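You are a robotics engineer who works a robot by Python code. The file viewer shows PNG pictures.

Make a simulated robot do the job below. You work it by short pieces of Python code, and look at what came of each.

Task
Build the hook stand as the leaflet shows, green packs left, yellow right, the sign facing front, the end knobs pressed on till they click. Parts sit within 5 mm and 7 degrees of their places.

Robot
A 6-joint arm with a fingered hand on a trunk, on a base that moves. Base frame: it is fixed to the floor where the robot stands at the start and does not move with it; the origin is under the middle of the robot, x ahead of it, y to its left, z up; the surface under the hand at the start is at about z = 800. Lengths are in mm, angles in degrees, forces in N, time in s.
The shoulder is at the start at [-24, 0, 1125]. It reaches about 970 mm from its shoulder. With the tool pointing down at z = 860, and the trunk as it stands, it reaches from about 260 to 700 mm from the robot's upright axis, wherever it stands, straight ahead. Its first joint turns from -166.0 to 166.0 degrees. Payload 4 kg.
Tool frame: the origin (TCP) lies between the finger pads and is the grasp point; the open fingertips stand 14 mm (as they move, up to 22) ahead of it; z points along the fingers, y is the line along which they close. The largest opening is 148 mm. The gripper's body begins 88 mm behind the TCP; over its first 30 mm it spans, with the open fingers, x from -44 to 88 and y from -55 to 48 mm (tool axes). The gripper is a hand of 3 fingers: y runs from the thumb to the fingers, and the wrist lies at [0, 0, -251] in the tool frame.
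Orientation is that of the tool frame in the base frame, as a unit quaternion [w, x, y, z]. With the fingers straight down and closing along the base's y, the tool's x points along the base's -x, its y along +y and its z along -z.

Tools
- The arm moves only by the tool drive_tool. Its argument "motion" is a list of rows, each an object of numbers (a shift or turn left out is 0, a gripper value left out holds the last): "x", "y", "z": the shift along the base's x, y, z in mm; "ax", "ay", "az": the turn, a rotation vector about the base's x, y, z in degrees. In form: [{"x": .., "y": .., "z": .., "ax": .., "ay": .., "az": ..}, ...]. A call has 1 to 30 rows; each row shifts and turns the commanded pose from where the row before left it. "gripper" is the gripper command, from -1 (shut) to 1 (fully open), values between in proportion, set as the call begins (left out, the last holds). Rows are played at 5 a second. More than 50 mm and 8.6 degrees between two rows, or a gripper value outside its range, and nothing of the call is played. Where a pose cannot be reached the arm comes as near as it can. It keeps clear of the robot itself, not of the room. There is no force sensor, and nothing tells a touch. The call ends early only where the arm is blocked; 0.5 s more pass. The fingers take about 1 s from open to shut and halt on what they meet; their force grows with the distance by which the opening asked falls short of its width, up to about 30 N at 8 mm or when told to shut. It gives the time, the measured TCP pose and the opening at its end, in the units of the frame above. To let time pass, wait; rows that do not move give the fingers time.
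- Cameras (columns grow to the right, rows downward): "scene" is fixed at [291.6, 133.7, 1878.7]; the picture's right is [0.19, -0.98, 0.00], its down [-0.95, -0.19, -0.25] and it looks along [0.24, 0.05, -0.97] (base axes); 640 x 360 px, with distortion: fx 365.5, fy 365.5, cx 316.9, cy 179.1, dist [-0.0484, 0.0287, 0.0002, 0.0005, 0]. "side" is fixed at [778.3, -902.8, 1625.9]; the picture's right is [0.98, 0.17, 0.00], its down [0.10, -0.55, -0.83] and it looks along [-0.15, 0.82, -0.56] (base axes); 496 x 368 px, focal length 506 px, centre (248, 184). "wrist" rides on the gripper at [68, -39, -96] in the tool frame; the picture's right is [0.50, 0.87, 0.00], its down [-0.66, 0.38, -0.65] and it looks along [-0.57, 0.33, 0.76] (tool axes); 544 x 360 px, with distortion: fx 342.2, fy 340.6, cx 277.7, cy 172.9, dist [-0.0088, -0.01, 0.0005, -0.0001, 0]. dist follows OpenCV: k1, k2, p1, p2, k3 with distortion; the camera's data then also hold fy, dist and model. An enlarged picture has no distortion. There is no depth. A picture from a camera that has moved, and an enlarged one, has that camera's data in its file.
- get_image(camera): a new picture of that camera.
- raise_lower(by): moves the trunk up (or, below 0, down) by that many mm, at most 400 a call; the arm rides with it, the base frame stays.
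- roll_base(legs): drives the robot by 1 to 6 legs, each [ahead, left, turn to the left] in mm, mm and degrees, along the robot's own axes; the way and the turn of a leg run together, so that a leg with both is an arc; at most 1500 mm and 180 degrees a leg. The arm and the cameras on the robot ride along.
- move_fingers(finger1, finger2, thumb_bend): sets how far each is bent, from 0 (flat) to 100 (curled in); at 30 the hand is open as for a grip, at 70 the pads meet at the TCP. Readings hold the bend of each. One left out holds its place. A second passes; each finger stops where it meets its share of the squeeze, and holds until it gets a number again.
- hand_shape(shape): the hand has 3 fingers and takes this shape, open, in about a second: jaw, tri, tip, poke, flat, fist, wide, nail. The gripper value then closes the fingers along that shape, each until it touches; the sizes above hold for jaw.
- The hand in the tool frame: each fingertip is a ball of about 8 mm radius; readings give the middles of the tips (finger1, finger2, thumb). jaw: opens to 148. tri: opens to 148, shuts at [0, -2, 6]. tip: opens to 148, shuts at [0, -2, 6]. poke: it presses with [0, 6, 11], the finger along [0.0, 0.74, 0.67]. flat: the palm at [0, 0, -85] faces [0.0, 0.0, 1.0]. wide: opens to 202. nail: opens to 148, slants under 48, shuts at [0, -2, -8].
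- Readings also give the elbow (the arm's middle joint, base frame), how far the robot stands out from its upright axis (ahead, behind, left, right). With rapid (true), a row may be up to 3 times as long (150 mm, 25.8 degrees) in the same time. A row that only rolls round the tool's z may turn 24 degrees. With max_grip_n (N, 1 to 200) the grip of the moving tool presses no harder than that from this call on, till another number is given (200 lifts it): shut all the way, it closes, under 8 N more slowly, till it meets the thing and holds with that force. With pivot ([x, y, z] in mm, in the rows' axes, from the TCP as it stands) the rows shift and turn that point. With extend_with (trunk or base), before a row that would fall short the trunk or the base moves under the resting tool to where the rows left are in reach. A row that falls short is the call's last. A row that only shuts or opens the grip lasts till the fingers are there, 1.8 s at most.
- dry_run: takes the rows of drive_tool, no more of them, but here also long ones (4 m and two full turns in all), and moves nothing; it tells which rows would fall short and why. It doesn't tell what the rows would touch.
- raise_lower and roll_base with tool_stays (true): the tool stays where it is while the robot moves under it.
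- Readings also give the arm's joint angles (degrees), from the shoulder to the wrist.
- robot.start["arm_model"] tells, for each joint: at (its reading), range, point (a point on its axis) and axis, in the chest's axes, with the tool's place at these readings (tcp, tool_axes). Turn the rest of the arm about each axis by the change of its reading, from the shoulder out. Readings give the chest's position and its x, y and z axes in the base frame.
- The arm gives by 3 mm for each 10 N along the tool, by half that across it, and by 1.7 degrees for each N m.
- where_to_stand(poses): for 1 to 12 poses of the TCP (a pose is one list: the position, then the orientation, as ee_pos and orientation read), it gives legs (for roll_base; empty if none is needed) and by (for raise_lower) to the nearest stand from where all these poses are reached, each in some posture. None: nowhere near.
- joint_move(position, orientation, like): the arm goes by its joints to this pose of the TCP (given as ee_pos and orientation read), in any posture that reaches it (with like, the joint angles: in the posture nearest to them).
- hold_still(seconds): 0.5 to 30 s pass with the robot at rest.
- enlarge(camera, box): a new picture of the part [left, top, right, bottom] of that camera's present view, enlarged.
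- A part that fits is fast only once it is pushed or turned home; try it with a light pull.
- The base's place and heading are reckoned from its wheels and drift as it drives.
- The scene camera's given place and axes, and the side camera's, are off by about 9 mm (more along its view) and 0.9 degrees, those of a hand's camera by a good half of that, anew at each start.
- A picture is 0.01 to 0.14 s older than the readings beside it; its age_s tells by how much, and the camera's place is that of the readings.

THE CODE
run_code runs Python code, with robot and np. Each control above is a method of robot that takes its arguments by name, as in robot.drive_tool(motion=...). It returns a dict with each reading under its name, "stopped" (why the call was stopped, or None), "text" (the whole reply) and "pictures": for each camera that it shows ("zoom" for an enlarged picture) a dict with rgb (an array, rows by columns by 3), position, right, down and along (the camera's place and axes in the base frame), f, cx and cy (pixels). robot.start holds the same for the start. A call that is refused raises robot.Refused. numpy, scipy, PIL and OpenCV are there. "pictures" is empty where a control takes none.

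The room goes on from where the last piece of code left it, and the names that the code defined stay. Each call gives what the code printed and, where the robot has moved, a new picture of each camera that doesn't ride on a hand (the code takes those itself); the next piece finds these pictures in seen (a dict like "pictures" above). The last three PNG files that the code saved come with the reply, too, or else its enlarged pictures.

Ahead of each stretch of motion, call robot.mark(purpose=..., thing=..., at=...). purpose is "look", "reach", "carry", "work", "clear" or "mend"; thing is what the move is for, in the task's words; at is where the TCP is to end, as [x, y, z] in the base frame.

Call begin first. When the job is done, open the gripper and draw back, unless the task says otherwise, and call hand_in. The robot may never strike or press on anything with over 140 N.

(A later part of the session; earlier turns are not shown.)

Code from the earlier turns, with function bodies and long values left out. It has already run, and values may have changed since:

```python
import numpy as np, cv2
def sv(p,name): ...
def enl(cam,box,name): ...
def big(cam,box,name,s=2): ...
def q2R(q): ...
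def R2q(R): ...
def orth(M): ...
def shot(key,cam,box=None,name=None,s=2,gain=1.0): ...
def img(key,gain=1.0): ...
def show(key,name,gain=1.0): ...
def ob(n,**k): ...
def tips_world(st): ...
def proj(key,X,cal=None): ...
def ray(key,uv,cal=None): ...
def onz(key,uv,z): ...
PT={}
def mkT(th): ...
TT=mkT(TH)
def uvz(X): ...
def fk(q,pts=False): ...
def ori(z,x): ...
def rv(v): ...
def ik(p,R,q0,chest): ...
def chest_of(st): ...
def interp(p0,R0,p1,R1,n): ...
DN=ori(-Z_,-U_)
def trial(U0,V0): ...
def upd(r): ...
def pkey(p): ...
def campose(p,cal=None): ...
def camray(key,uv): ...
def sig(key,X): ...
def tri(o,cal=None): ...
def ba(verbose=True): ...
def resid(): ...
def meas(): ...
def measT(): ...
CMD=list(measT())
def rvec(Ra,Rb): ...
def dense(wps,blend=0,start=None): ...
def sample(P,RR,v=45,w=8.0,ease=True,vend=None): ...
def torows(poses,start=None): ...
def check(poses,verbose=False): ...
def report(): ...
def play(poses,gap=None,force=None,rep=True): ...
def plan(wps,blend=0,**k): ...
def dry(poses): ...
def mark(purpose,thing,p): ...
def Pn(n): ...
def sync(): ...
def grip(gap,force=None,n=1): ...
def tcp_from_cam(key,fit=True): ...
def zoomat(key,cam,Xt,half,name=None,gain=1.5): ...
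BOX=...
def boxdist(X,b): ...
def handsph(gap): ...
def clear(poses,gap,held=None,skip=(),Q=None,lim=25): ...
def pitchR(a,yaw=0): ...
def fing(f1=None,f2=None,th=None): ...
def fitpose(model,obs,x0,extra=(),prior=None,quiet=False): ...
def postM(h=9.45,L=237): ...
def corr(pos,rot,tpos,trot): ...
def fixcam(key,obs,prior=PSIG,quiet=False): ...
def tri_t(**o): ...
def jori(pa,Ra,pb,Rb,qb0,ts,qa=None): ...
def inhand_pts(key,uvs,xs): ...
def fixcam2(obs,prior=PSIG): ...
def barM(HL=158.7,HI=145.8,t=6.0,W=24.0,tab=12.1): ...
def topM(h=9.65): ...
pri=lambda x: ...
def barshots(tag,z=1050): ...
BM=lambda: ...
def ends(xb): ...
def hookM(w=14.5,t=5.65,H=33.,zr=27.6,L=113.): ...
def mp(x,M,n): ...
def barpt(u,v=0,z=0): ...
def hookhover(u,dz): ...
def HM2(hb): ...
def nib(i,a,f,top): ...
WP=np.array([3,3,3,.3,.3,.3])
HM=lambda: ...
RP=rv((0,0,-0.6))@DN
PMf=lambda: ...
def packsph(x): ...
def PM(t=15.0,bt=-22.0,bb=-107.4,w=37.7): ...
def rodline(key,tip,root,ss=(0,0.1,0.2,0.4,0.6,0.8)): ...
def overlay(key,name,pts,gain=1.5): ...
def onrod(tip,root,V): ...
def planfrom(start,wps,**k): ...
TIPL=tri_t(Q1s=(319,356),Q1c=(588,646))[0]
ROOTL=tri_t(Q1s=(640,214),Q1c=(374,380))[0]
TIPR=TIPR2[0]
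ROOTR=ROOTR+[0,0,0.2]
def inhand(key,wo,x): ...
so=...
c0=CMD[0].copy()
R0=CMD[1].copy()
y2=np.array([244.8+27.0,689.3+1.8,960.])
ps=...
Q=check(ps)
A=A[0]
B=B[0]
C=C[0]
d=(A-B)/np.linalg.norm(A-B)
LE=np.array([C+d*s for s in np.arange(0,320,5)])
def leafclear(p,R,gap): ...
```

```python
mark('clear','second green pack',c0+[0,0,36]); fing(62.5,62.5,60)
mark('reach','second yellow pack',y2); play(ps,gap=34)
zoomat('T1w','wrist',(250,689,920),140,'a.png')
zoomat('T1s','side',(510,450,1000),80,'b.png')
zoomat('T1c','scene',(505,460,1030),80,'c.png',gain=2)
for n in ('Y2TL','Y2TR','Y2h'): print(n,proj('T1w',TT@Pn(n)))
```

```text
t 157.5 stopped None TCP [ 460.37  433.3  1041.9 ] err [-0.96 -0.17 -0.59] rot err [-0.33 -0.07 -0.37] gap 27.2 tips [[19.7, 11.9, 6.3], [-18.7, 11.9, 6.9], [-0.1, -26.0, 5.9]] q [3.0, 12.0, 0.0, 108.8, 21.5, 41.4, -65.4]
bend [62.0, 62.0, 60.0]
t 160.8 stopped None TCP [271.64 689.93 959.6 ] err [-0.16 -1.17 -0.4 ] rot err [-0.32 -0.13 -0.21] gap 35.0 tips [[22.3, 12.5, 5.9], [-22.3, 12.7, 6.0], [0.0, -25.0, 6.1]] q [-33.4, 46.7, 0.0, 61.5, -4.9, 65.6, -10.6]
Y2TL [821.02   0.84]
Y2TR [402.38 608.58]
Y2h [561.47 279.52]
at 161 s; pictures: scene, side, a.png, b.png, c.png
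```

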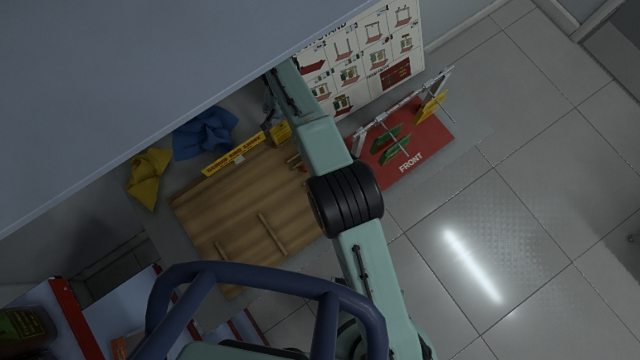

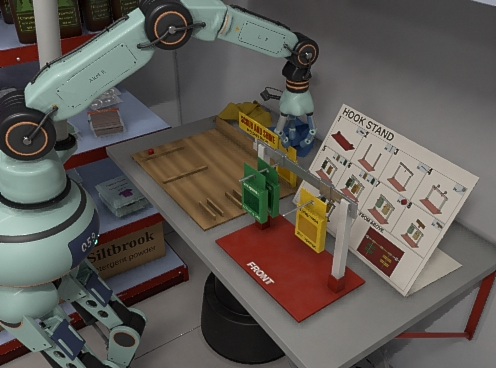

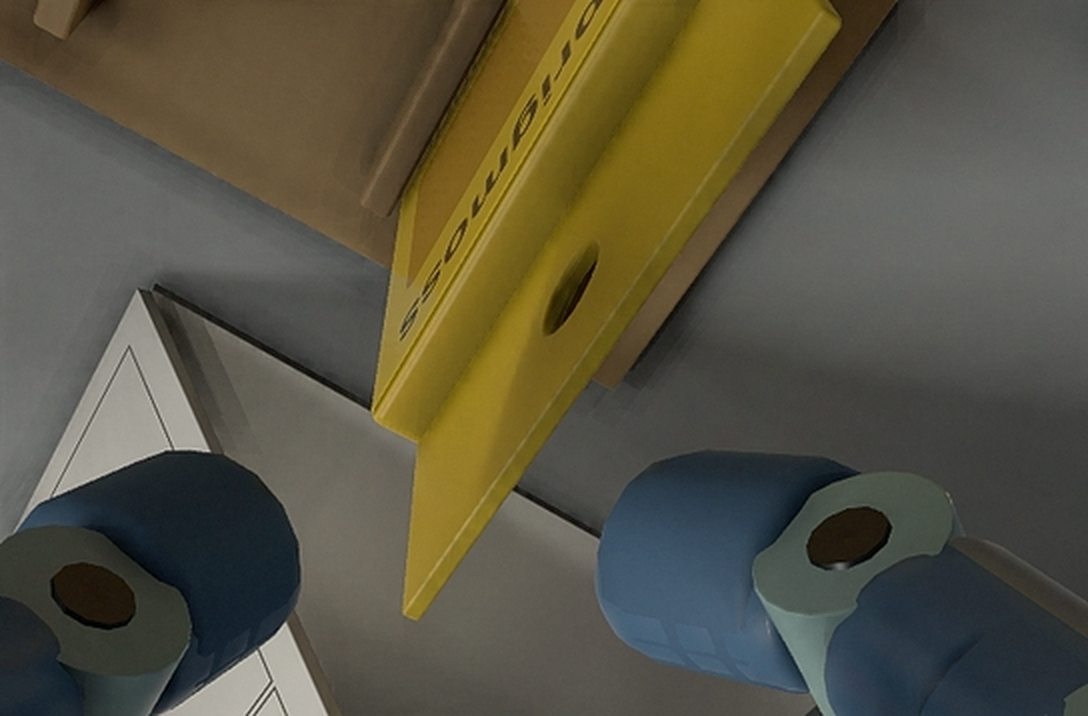

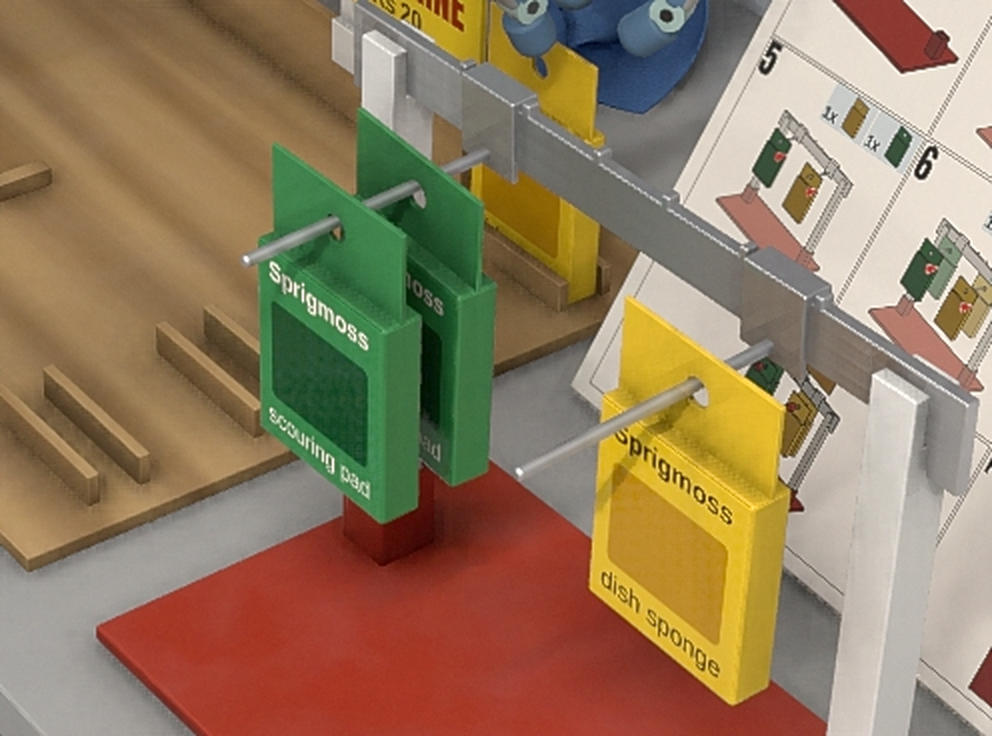

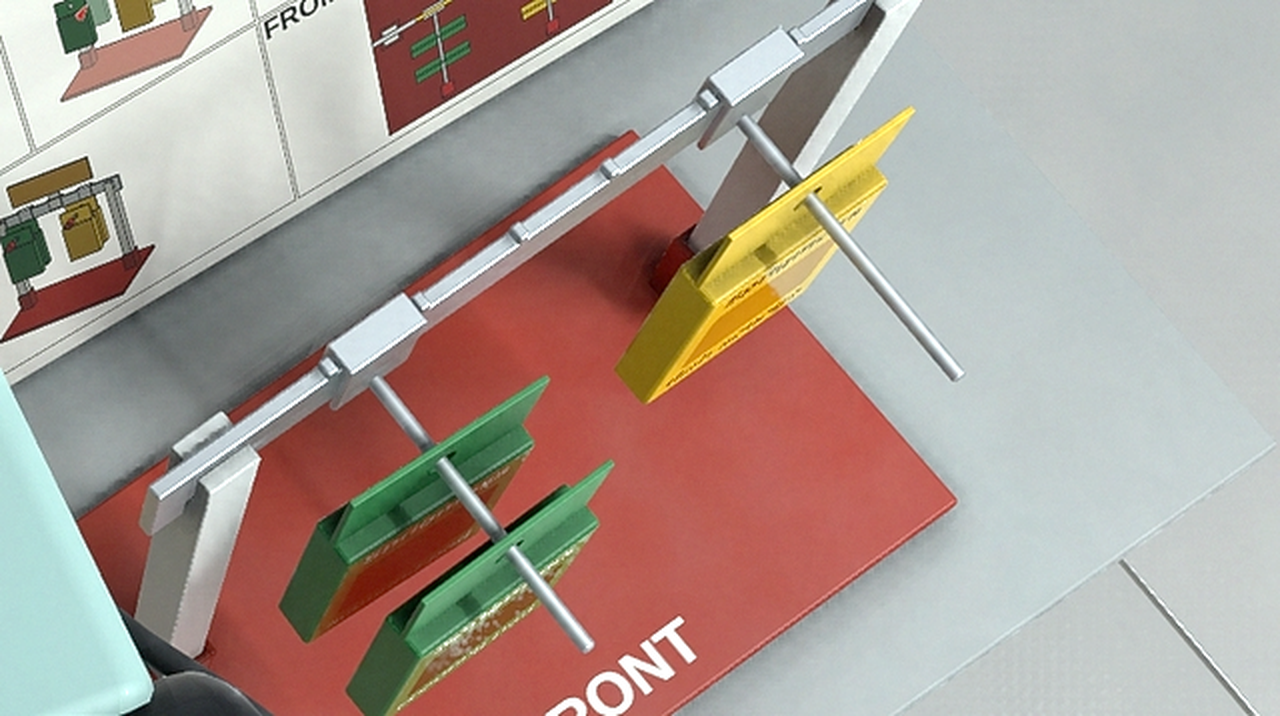

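```python
so=[('T1s','TL',(274,144)),('T1s','TR',(405,235)),('T1s','ftr',(386,331)),('T1s','btr',(421,315)),('T1s','fbl',(261,421)),('T1s','fbr',(384,524)),('T1s','bbr',(417,508)),
 ('T1c','TR',(611,461)),('T1c','TL',(420,599)),('T1c','btl',(386,616)),('T1c','ftl',(420,658)),('T1c','ftr',(599,523))]
xg2=fitpose(PM,so,np.r_[onrod(TIPL,ROOTL,437),0,0,0])
t=fixcam2([('T1w',Pn('Y2TR'),(411,616)),('T1w',Pn('Y2h'),(571,289)),('T1w',Pn('Y2TL'),(834,19))],prior=WP)
g=np.array([271.8,691.4,933.2])
mark('reach','second yellow pack',g)
play([(g+[0,0,14],RP),(g+[0,0,4],RP),(g,RP)])
fing(70,70,72)
mark('carry','second yellow pack',TIPR+[25,-16,13])
play([(g+[0,0,z],RP) for z in (0.5,3,8,15,24,32,36)])
zoomat('T2w','wrist',(250,689,957),140,'a.png')
zoomat('T2s','side',(245,689,915),60,'b.png')
```

```text
pos [ 434.8   436.11 1024.3 ] rot [0.91 0.4  1.27] extra [] sd [0.2  0.19 0.28 0.23 0.25 0.26]
[('T1s', 'TL', [0.0, 3.0]), ('T1s', 'TR', [1.0, 1.0]), ('T1s', 'ftr', [0.0, -2.0]), ('T1s', 'btr', [2.0, -3.0]), ('T1s', 'fbl', [-1.0, -2.0]), ('T1s', 'fbr', [0.0, 1.0]), ('T1s', 'bbr', [1.0, 0.0]), ('T1c', 'TR', [-1.0, 2.0]), ('T1c', 'TL', [-2.0, -1.0]), ('T1c', 'btl', [0.0, -3.0]), ('T1c', 'ftl', [4.0, 3.0]), ('T1c', 'ftr', [1.0, 4.0])]
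camfix [-1.22 -1.02 -0.79 -0.06  0.08 -0.16] [[-0.4, -0.2], [-0.3, -0.9], [1.0, 1.6]]
TCP fit [270.93 688.63 959.19] fit-CMD [-0.87 -2.47 -0.81]
t 161.7 stopped None TCP [274.05 690.15 931.7 ] err [ 2.25 -1.25 -1.5 ] rot err [-0.17 -0.19 -0.21] gap 35.0 tips [[22.3, 12.5, 5.9], [-22.3, 12.7, 6.0], [0.0, -25.0, 6.1]] q [-33.2, 48.8, 0.0, 62.3, -5.0, 62.8, -10.5]
t 163.0 stopped None TCP [274.05 690.29 932.1 ] err [ 2.25 -1.11 -1.1 ] rot err [-0.17 -0.19 -0.21] gap 2.2 tips [[8.5, 8.6, 7.6], [-8.6, 7.9, 8.1], [-0.5, -5.7, 5.5]] q [-33.2, 48.7, 0.0, 62.3, -5.0, 62.8, -10.5]
bend [67.0, 67.0, 71.0]
t 164.7 stopped None TCP [271.61 691.56 968.2 ] err [-0.19  0.16 -1.  ] rot err [-0.17 -0.19 -0.21] gap 1.6 tips [[9.6, 8.5, 8.3], [-8.8, 9.9, 7.9], [-0.5, -4.2, 3.5]] q [-33.5, 46.3, 0.0, 60.9, -4.9, 66.7, -10.5]
at 165 s; pictures: scene, side, a.png, b.png
```

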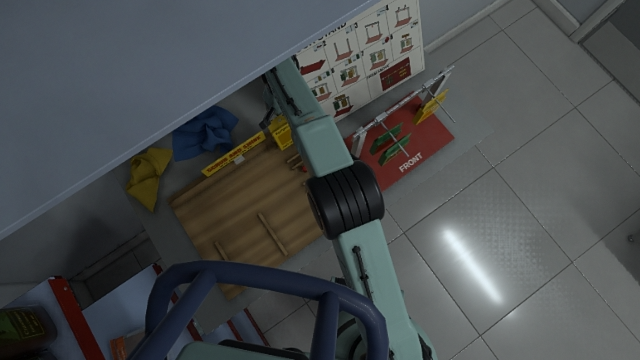

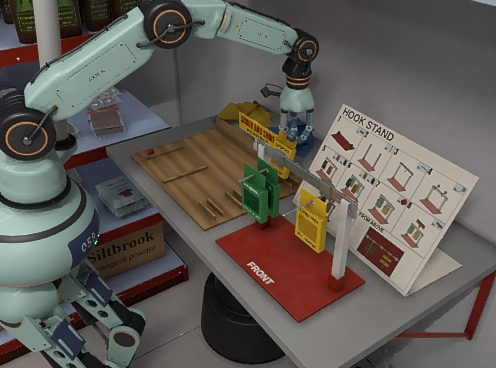

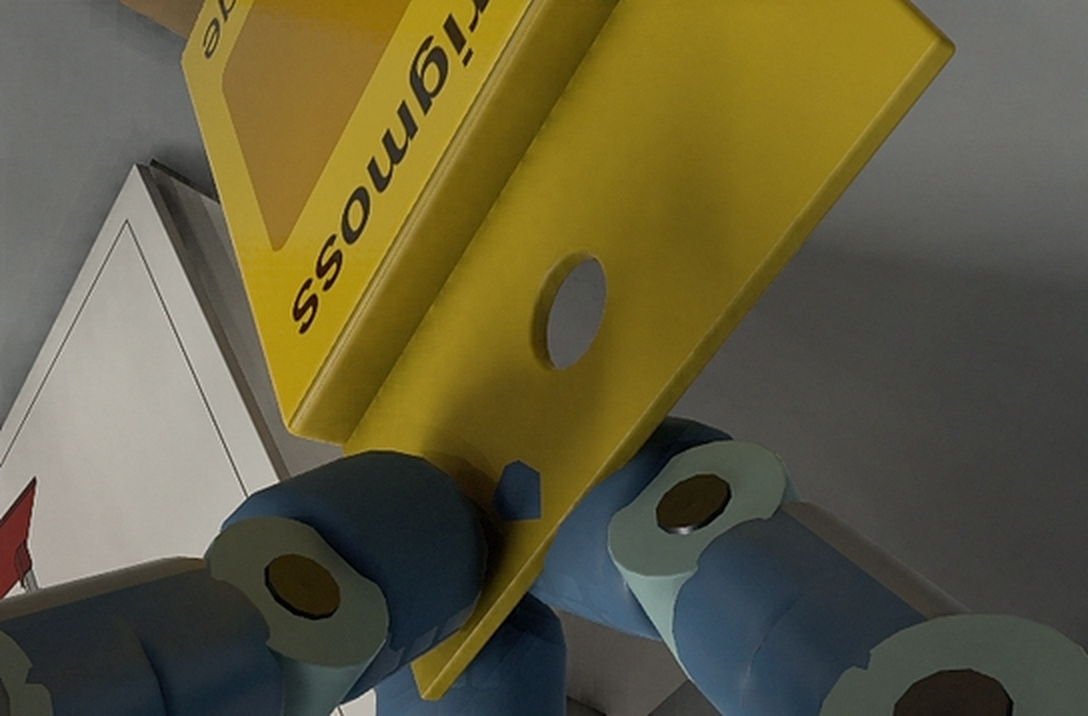

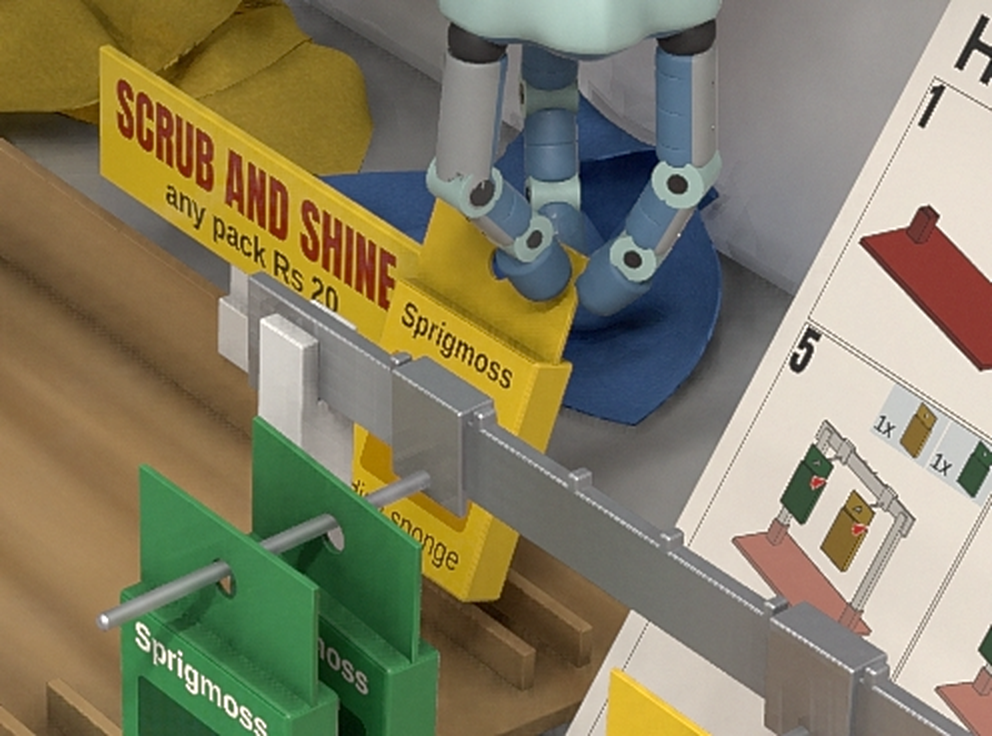

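```python
wo=[('TRf',(424,698)),('TLb',(957,48)),('hf',(568,311)),('ftr',(287,430)),('fbr',(181,62))]
so=[('T2s','ftl',(398,280)),('T2s','ftr',(531,367)),('T2s','btr',(571,364)),('T2s','fbr',(462,603)),('T2s','bbr',(500,599)),('T2s','TR',(585,254))]
x=fitpose(PM,[('T2w',n,uv) for n,uv in wo]+so,[245,689,955,-17,0,0])
h=inhand('T2w',wo,x)
HELD=packsph(x)
BOX.pop('Y2',None); BOX['holdY2']=((200,675,808),(285,705,828))
for k in ('leaf1','leaf2','leaf3','leaf4'): BOX.pop(k)
for i,z in enumerate(np.arange(803,1070,22)):
    BOX['leaf%d'%i]=((328+(z-803)*0.03,645+(z-803)*0.572,z),(760,960,z+22))
ph,Rh=corr(x[:3],x[3:6],TIPR+[0,-12,0],(0.5,0,0.5)); print(ph,rvec(DN,Rh))
ph=TIPR+[0,-12,0]-Rh@h+[3.2,0.5,-0.3]; print(ph)
c0=CMD[0].copy()
ps=plan([(np.array([270,675,985.]),None),(np.array([266,520,1015.]),Rh),(np.array([295,405,1032.]),Rh),(np.array([365,352,1039.]),Rh),(np.array([ph[0]-10,355,ph[2]]),Rh),(ph+[0,-8,0],Rh),(ph,Rh)],blend=26,v=44,w=6,vend=[0.45,0.2,0.07])
Q=check(ps); clear(ps,4,held=HELD,Q=Q); print(np.array([p for p,R in ps]).round(0)); dry(ps)
```

```text
pos [245.14 689.88 954.81] rot [-19.55  -0.63  -0.04] extra [] sd [0.13 0.13 0.21 0.15 0.14 0.23]
[('T2w', 'TRf', [3.0, -1.0]), ('T2w', 'TLb', [-3.0, 6.0]), ('T2w', 'hf', [1.0, 1.0]), ('T2w', 'ftr', [-1.0, -0.0]), ('T2w', 'fbr', [2.0, 2.0]), ('T2s', 'ftl', [-3.0, 2.0]), ('T2s', 'ftr', [-11.0, 1.0]), ('T2s', 'btr', [-4.0, -3.0]), ('T2s', 'fbr', [-4.0, 4.0]), ('T2s', 'bbr', [1.0, 0.0]), ('T2s', 'TR', [-9.0, -4.0])]
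hole in tool [26.58 -1.03 13.86] rel rot [-19.44  -0.39   0.66]
tip in pack [17.17  6.96  8.19]
tip in pack [35.59  7.96  8.78]
tip in pack [27.13 -6.71  8.35]
[ 611.37  382.87 1038.57] [20.04  0.82 -0.06]
[ 614.51  382.49 1037.4 ]
rows 18 ik err 0.0 end q [ 19.  27.   0.  87.  26.  54. -80.] max dq [ 8. 10.  0. 17.  7. 12. 10.] min|q6| 26.0
clearance (mm,row) {('hand', 'rodR'): (10, 17), ('held', 'rodR'): (6, 17)}
[[ 270.  676.  981.]
 [ 269.  636.  993.]
 [ 268.  594. 1001.]
 [ 267.  552. 1009.]
 [ 269.  510. 1016.]
 [ 279.  469. 1023.]
 [ 289.  428. 1029.]
 [ 312.  393. 1034.]
 [ 346.  367. 1037.]
 [ 385.  353. 1039.]
 [ 428.  353. 1039.]
 [ 470.  353. 1038.]
 [ 513.  354. 1038.]
 [ 556.  354. 1038.]
 [ 598.  360. 1037.]
 [ 612.  371. 1037.]
 [ 615.  380. 1037.]
 [ 615.  382. 1037.]]
every row is in reach
fingertips at the last pose, as now bent (base frame): [[708.0, -131.0, 1033.0], [722.0, -145.0, 1032.0], [706.0, -148.0, 1033.0]]
at 165 s; pictures: scene, side
```

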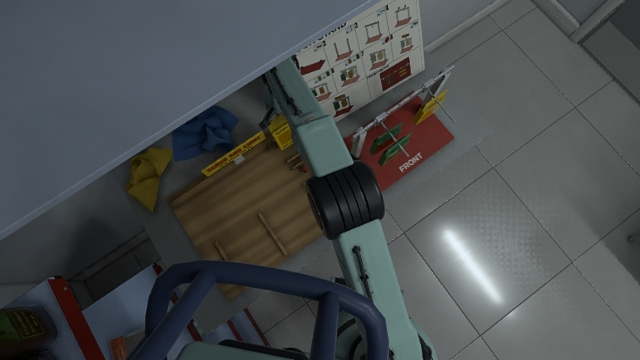

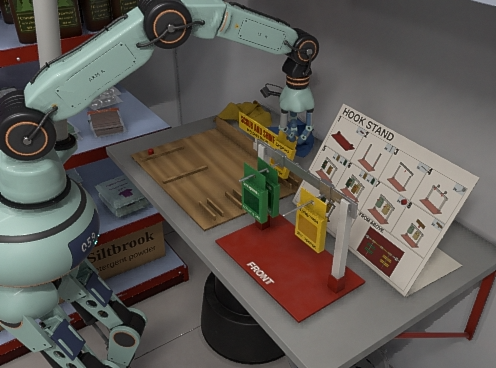

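```python
mark('carry','second yellow pack',ph); play(ps)
zoomat('T3w','wrist',TIPR+[5,-8,0],140,'a.png')
zoomat('T3s','side',TIPR+[0,-10,-35],66,'b.png')
zoomat('T3c','scene',TIPR+[0,10,0],54,'c.png',gain=2)
```

```text
t 168.6 stopped None TCP [ 613.52  381.81 1037.  ] err [-0.99 -0.68 -0.4 ] rot err [-0.21  0.22 -0.32] gap 1.5 tips [[9.6, 8.5, 8.3], [-9.2, 9.2, 7.5], [0.3, -2.6, 2.5]] q [18.9, 26.5, 0.0, 86.9, 25.8, 54.3, -78.9]
at 169 s; pictures: scene, side, a.png, b.png, c.png
```

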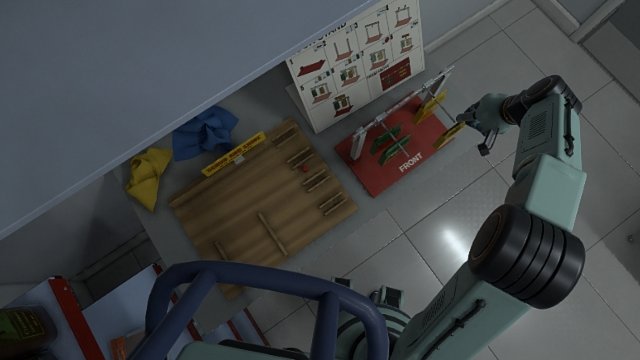

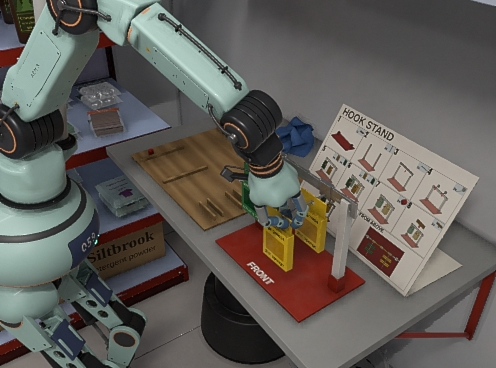

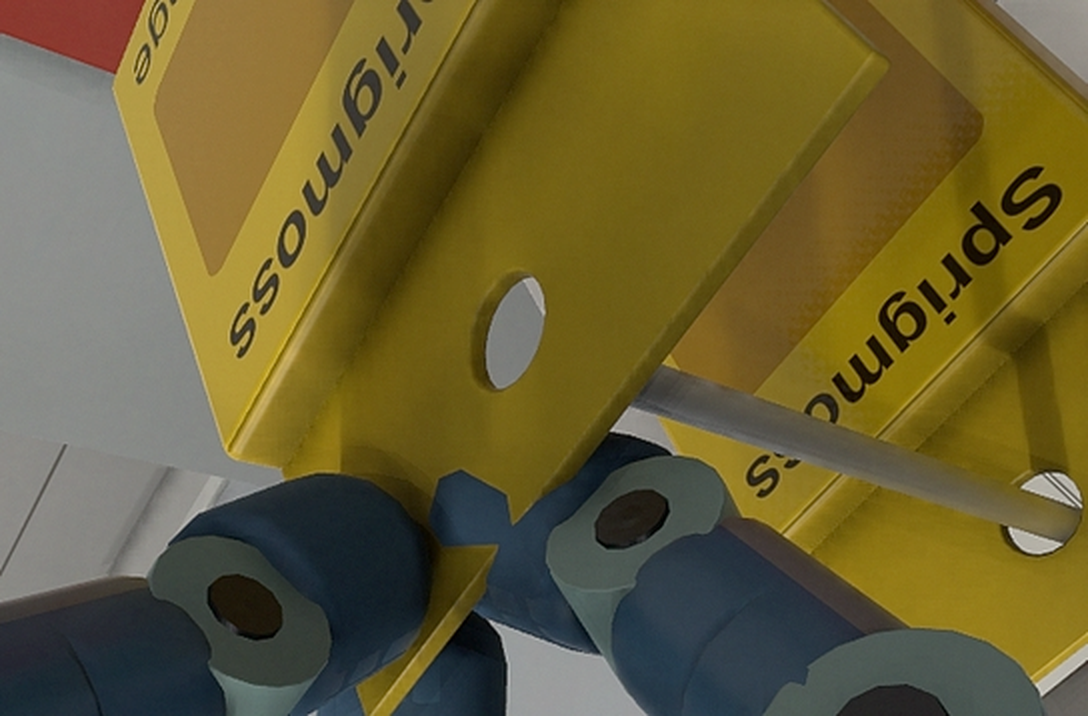

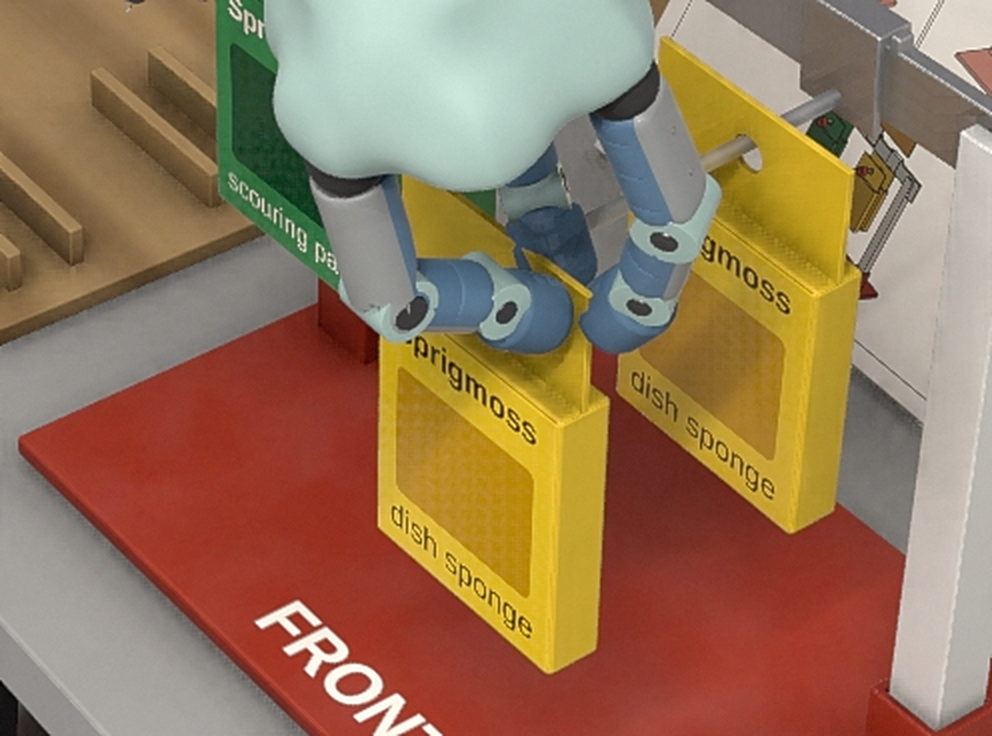

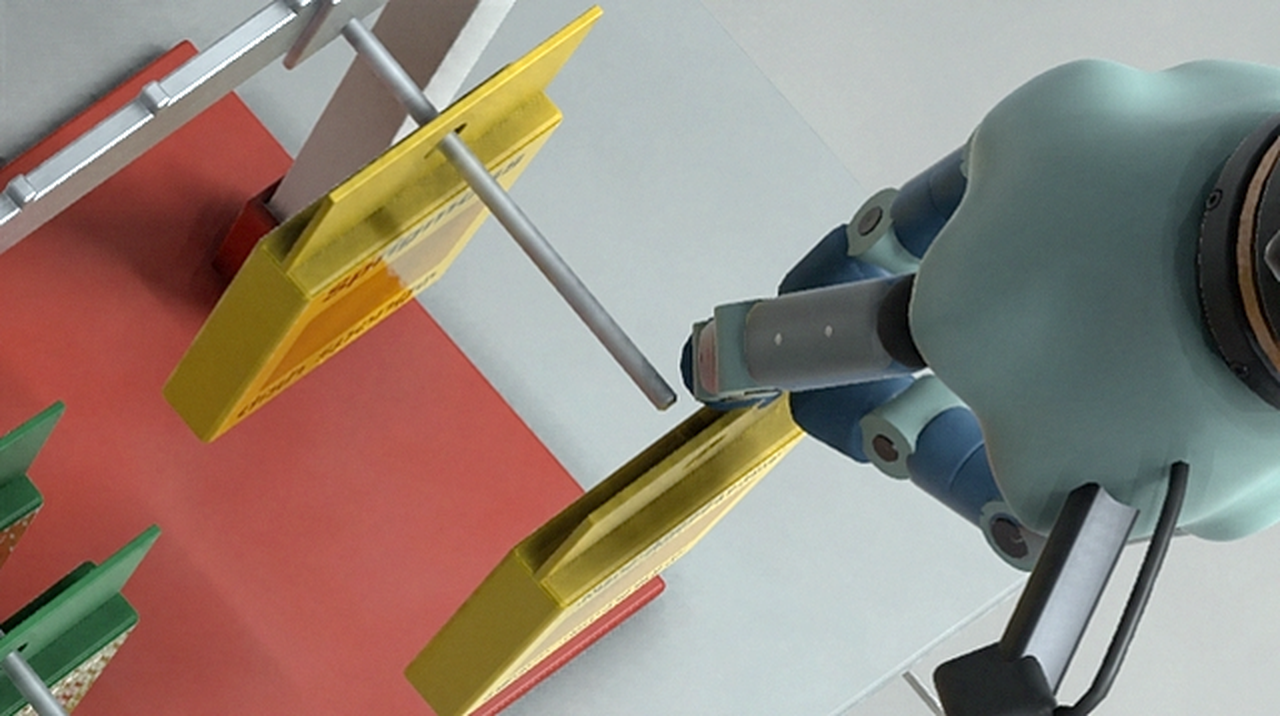

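```python
so=[('T3s','TR',(587,294)),('T3s','ftr',(560,421)),('T3s','btr',(609,398)),('T3s','fbl',(379,525)),('T3s','fbr',(549,674)),('T3s','bbr',(596,651)),
 ('T3c','hf',(705,450)),('T3c','TL',(590,516)),('T3c','btl',(514,548)),('T3c','ftl',(561,607))]
x=fitpose(PM,so,np.r_[TIPR+[0,-12,0],0,0,0])
wo=[('TLb',(890,66)),('hf',(509,331)),('ftr',(226,453)),('fbr',(112,88))]
h=inhand('T3w',wo,x)
t=fixcam2([('T3w',mp(x,PM(),n),uv) for n,uv in wo],prior=WP)
print(TIPR,onrod(TIPR,ROOTR,x[1]),proj('T3c',TT@TIPR))
overlay('T3w','a.png',[TIPR+(ROOTR-TIPR)*s for s in np.linspace(-0.12,1,29)])
```

```text
pos [ 584.72  385.33 1023.63] rot [ 0.03 -1.3   0.27] extra [] sd [0.16 0.16 0.26 0.18 0.19 0.23]
[('T3s', 'TR', [-1.0, 3.0]), ('T3s', 'ftr', [-0.0, -1.0]), ('T3s', 'btr', [3.0, -2.0]), ('T3s', 'fbl', [-1.0, 0.0]), ('T3s', 'fbr', [-2.0, 0.0]), ('T3s', 'bbr', [2.0, 0.0]), ('T3c', 'hf', [-2.0, 2.0]), ('T3c', 'TL', [-0.0, -1.0]), ('T3c', 'btl', [0.0, -4.0]), ('T3c', 'ftl', [2.0, 2.0])]
hole in tool [25.92 -0.53 14.61] rel rot [-19.9   -1.52   0.36]
tip in pack [16.6   6.25  8.56]
tip in pack [35.42  6.53  9.04]
tip in pack [25.87 -6.21  9.98]
camfix [ 1.25 -3.13 -3.09 -0.42  0.04 -0.42] [[-3.0, 1.9], [3.1, 0.6], [-1.6, 0.3], [0.4, -1.2]]
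TCP fit [ 610.9   380.98 1037.14] fit-CMD [-3.62 -1.51 -0.26]
[ 584.54  397.74 1024.7 ] [ 584.57  385.33 1024.17] [666.18 398.56]
at 169 s; pictures: a.png
```

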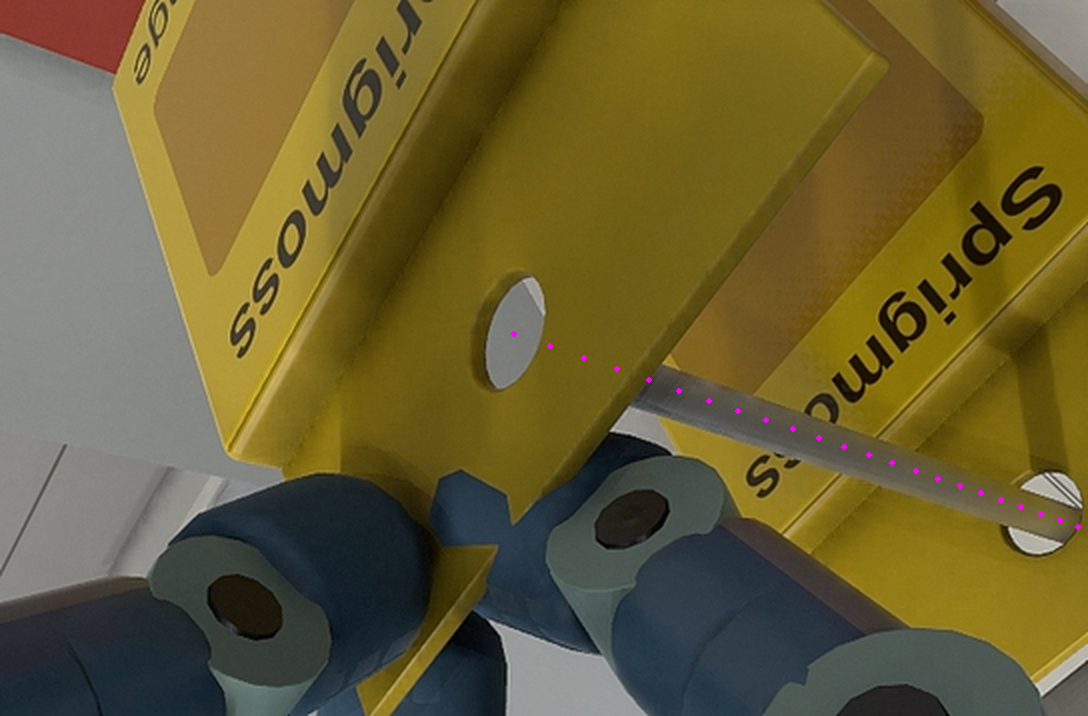

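```python
OFF=CMD[0]-x[:3]+[0.4,0,0.6]; Rh=CMD[1].copy()
ps=[(onrod(TIPR,ROOTR,V)+OFF,Rh) for V in (388,393,398,404,414,426,434.5,438.5)]+[(onrod(TIPR,ROOTR,438.8)+OFF+[0,0,-0.7],Rh)]
zoomat('K2s','side',(236,570,820),42,None)
clear(ps,30,skip=('rodR',))
mark('carry','second yellow pack',ps[-1][0]); play(ps)
zoomat('T5w','wrist',onrod(TIPR,ROOTR,440)+[5,0,0],150,'a.png')
zoomat('T5s','side',onrod(TIPR,ROOTR,440)+[0,0,-35],66,'b.png')
zoomat('T5c','scene',onrod(TIPR,ROOTR,450),54,'c.png',gain=2)
```

```text
clearance (mm,row) {('hand', 'Y1'): (6, 8)}
t 170.7 stopped None TCP [ 613.14  435.44 1040.5 ] err [-1.49 -0.53  0.36] rot err [-0.12 -0.01 -0.25] gap 1.5 tips [[9.6, 8.5, 8.3], [-9.2, 9.2, 7.5], [0.3, -2.6, 2.5]] q [14.0, 29.8, 0.0, 80.3, 23.7, 55.4, -72.2]
at 171 s; pictures: scene, side, a.png, b.png, c.png
```

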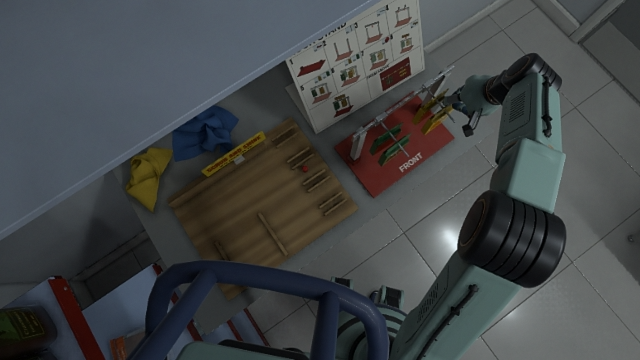

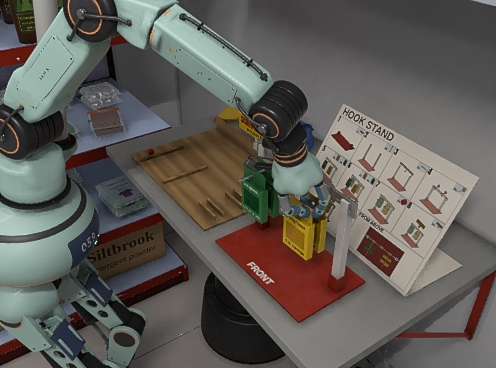

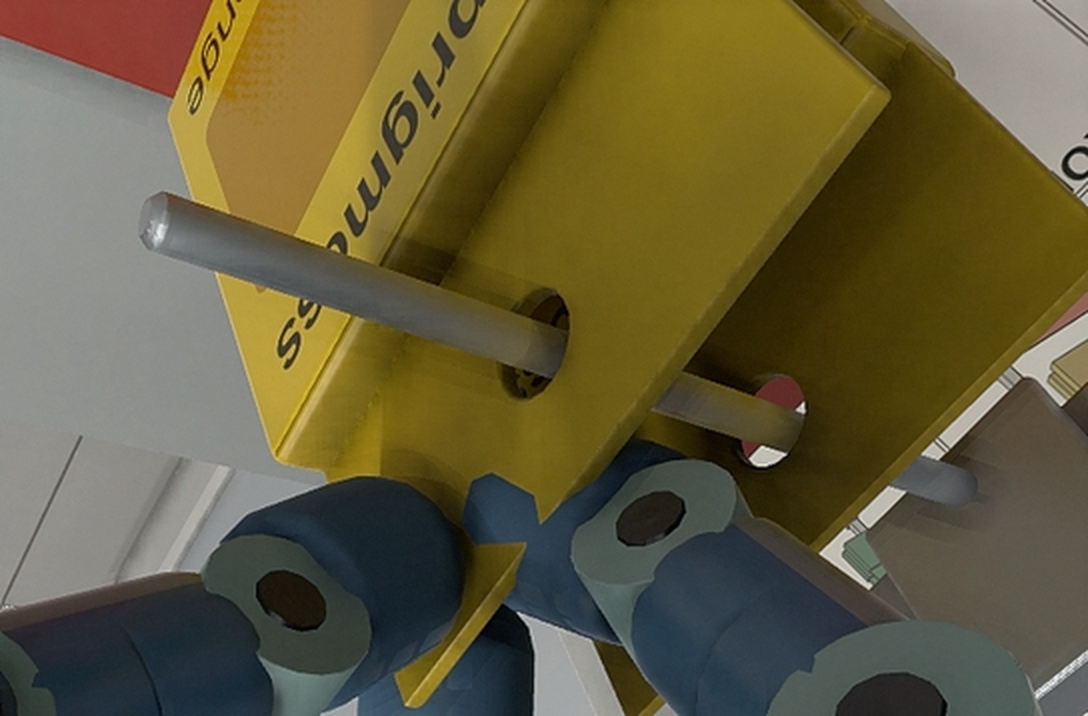

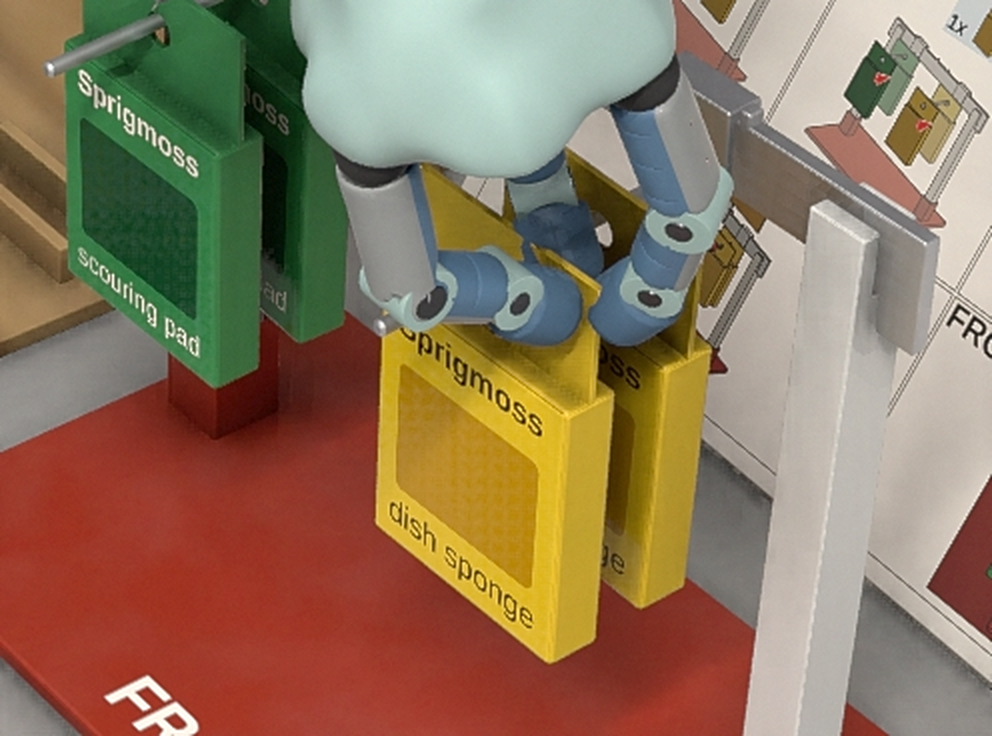

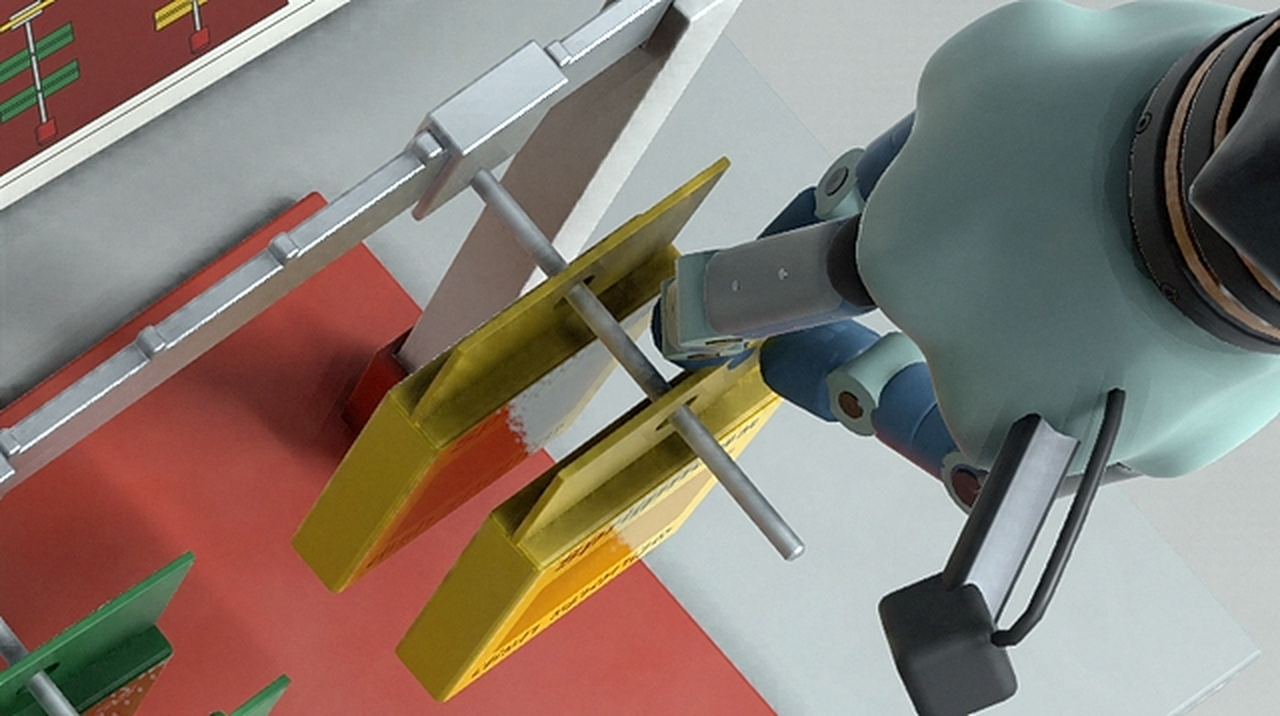

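```python
so=[('T5s','TR',(599,286)),('T5s','ftr',(566,414)),('T5s','btr',(614,391)),('T5s','fbl',(376,525)),('T5s','fbr',(550,663)),('T5s','bbr',(596,640)),
 ('T5c','hf',(677,414)),('T5c','TL',(557,473)),('T5c','btl',(493,511)),('T5c','ftl',(540,569)),('T5c','fbl',(444,702))]
x=fitpose(PM,so,np.r_[onrod(TIPR,ROOTR,438),0,0,0])
zoomat('K2c','scene',(236,570,820),45,'a.png',gain=2)
zoomat('K1s','side',(-123,440,820),42,'b.png')
zoomat('K1c','scene',(-123,440,820),45,'c.png',gain=2)
```

```text
pos [ 584.82  437.91 1026.5 ] rot [-0.22 -1.52  0.44] extra [] sd [0.16 0.18 0.22 0.15 0.15 0.24]
[('T5s', 'TR', [0.0, 3.0]), ('T5s', 'ftr', [-3.0, 1.0]), ('T5s', 'btr', [2.0, -2.0]), ('T5s', 'fbl', [-0.0, 2.0]), ('T5s', 'fbr', [-2.0, -1.0]), ('T5s', 'bbr', [3.0, -3.0]), ('T5c', 'hf', [-2.0, 5.0]), ('T5c', 'TL', [-3.0, -1.0]), ('T5c', 'btl', [1.0, -6.0]), ('T5c', 'ftl', [4.0, 1.0]), ('T5c', 'fbl', [0.0, 1.0])]
at 171 s; pictures: a.png, b.png, c.png
```

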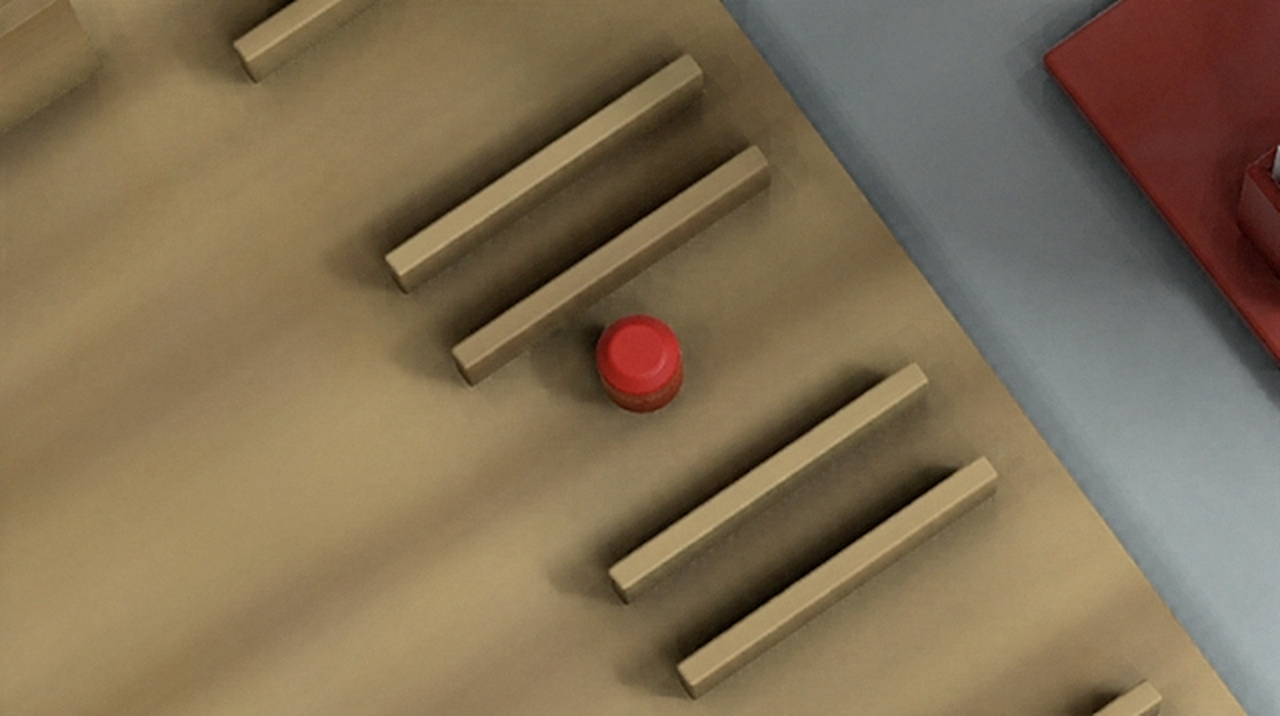

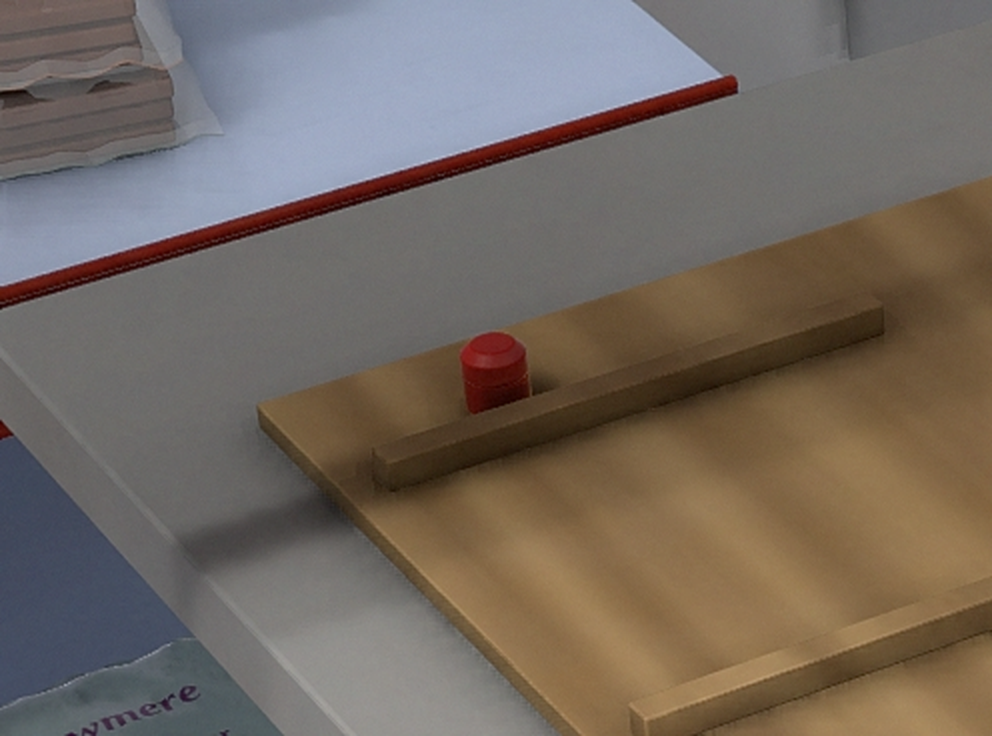

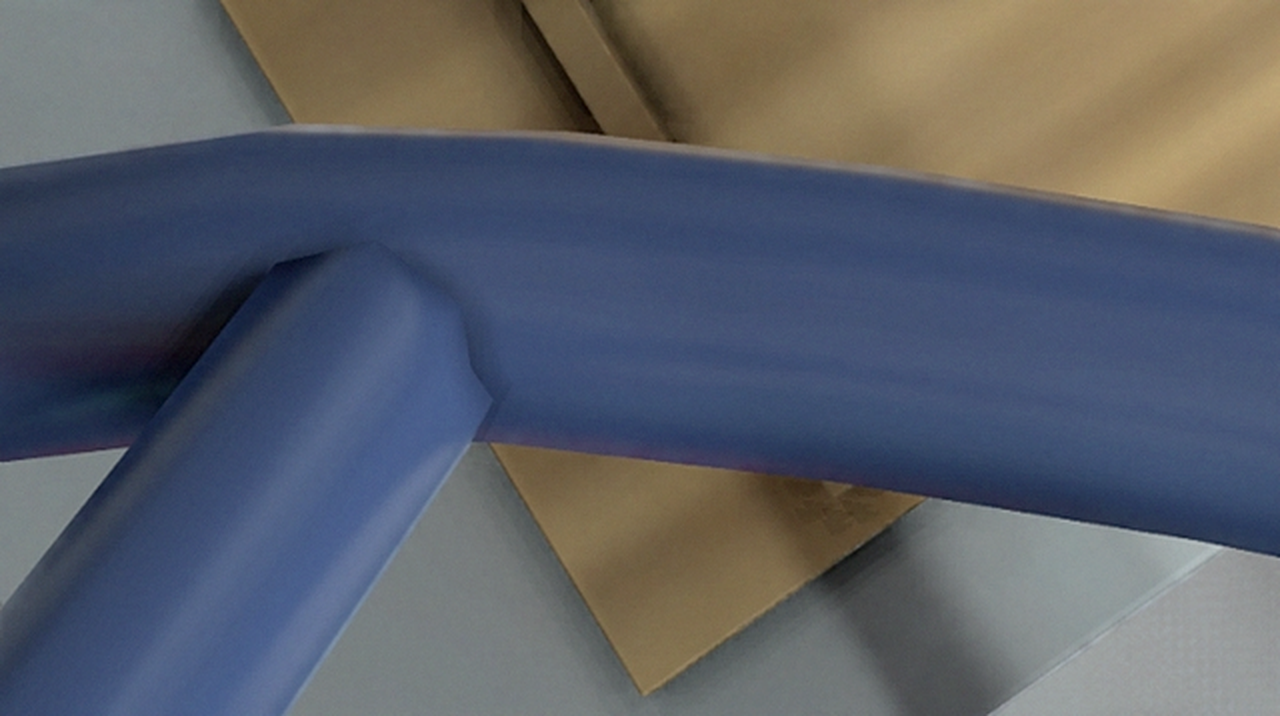

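```python
K2=tri_t(K2c=(638,349),R2s=(601,533),R1w=(826,150)); print(K2); K2=K2[0]
print(tri_t(K2c=(638,349),R2s=(601,533)))
for uv in ((462,368),(768,165),(452,351),(756,145)):
    print(uvz(onz('K2c',uv,826)))
print('rail top front right corner',tri_t(K2c=(768,165),R1w=(745,402)),'left',tri_t(K2c=(462,368),R1w=(1014,8)))
print('rail top back right corner',tri_t(K2c=(756,145),R1w=(764,412)),'left',tri_t(K2c=(452,351),R1w=(1059,47)))
print('k1',uvz(onz('K1s',(493,343),K2[2])), [ (n,Pn(n)) for n in PT if n.startswith('k')])
print('stick',[uvz(onz('K1s',uv,817.5)) for uv in ((373,451),(389,462),(884,303),(866,295))])
print(robot.start['arm_model'])
```

```text
(array([235.89, 571.18, 826.7 ]), array([0.23, 1.23, 0.37]))
(array([235.97, 570.84, 826.6 ]), array([0.37, 0.94]))
[203.4  589.96 826.  ]
[282.39 588.46 826.  ]
[203.81 594.31 826.  ]
[282.91 593.65 826.  ]
rail top front right corner (array([282.2 , 588.68, 826.1 ]), array([0.29, 0.26])) left (array([205.9 , 600.61, 787.23]), array([0.64, 0.65]))
rail top back right corner (array([283.17, 594.57, 823.39]), array([0.23, 0.21])) left (array([204.12, 594.61, 825.1 ]), array([0.24, 0.2 ]))
k1 [-124.51  439.45  826.7 ] [('k1top', array([-123.64,  439.35,  827.07])), ('k2top', array([235.85, 571.02, 827.17]))]
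stick [array([-105.79,  394.07,  817.5 ]), array([-98.15, 395.07, 817.5 ]), array([-97.44, 544.17, 817.5 ]), array([-104.26,  542.31,  817.5 ])]
{'at': [-29.74, -2.16, 0.0, 122.23, -4.69, 53.4, -57.67], 'range': [[-164.0, 164.0], [-84.0, 118.0], [0.0, 0.0], [2.0, 147.0], [-164.0, 164.0], [-115.0, 115.0], [-172.0, 172.0]], 'point': [[30.0, 0.0, -167.5], [30.0, 0.0, 0.0], [26.3, -2.1, 112.2], [50.8, 11.9, 375.6], [150.4, 68.8, 353.0], [327.0, 169.7, 235.3], [336.2, 169.7, 165.9]], 'axis': [[0.0, 0.0, -1.0], [-0.4961, 0.8683, 0.0], [0.0, 0.0, 0.0], [-0.4961, 0.8683, 0.0], [0.7514, 0.4293, -0.5011], [-0.53, 0.8451, -0.0707], [0.1324, 0.0, -0.9912]], 'slides': [False, False, False, False, False, False, False], 'tcp': [360.2, 169.7, -13.2], 'tool_axes': [[-0.9912, 0.0001, -0.1324], [0.0, 1.0, 0.0], [0.1324, 0.0, -0.9912]]}
at 171 s; pictures: none, as the robot has not moved
```

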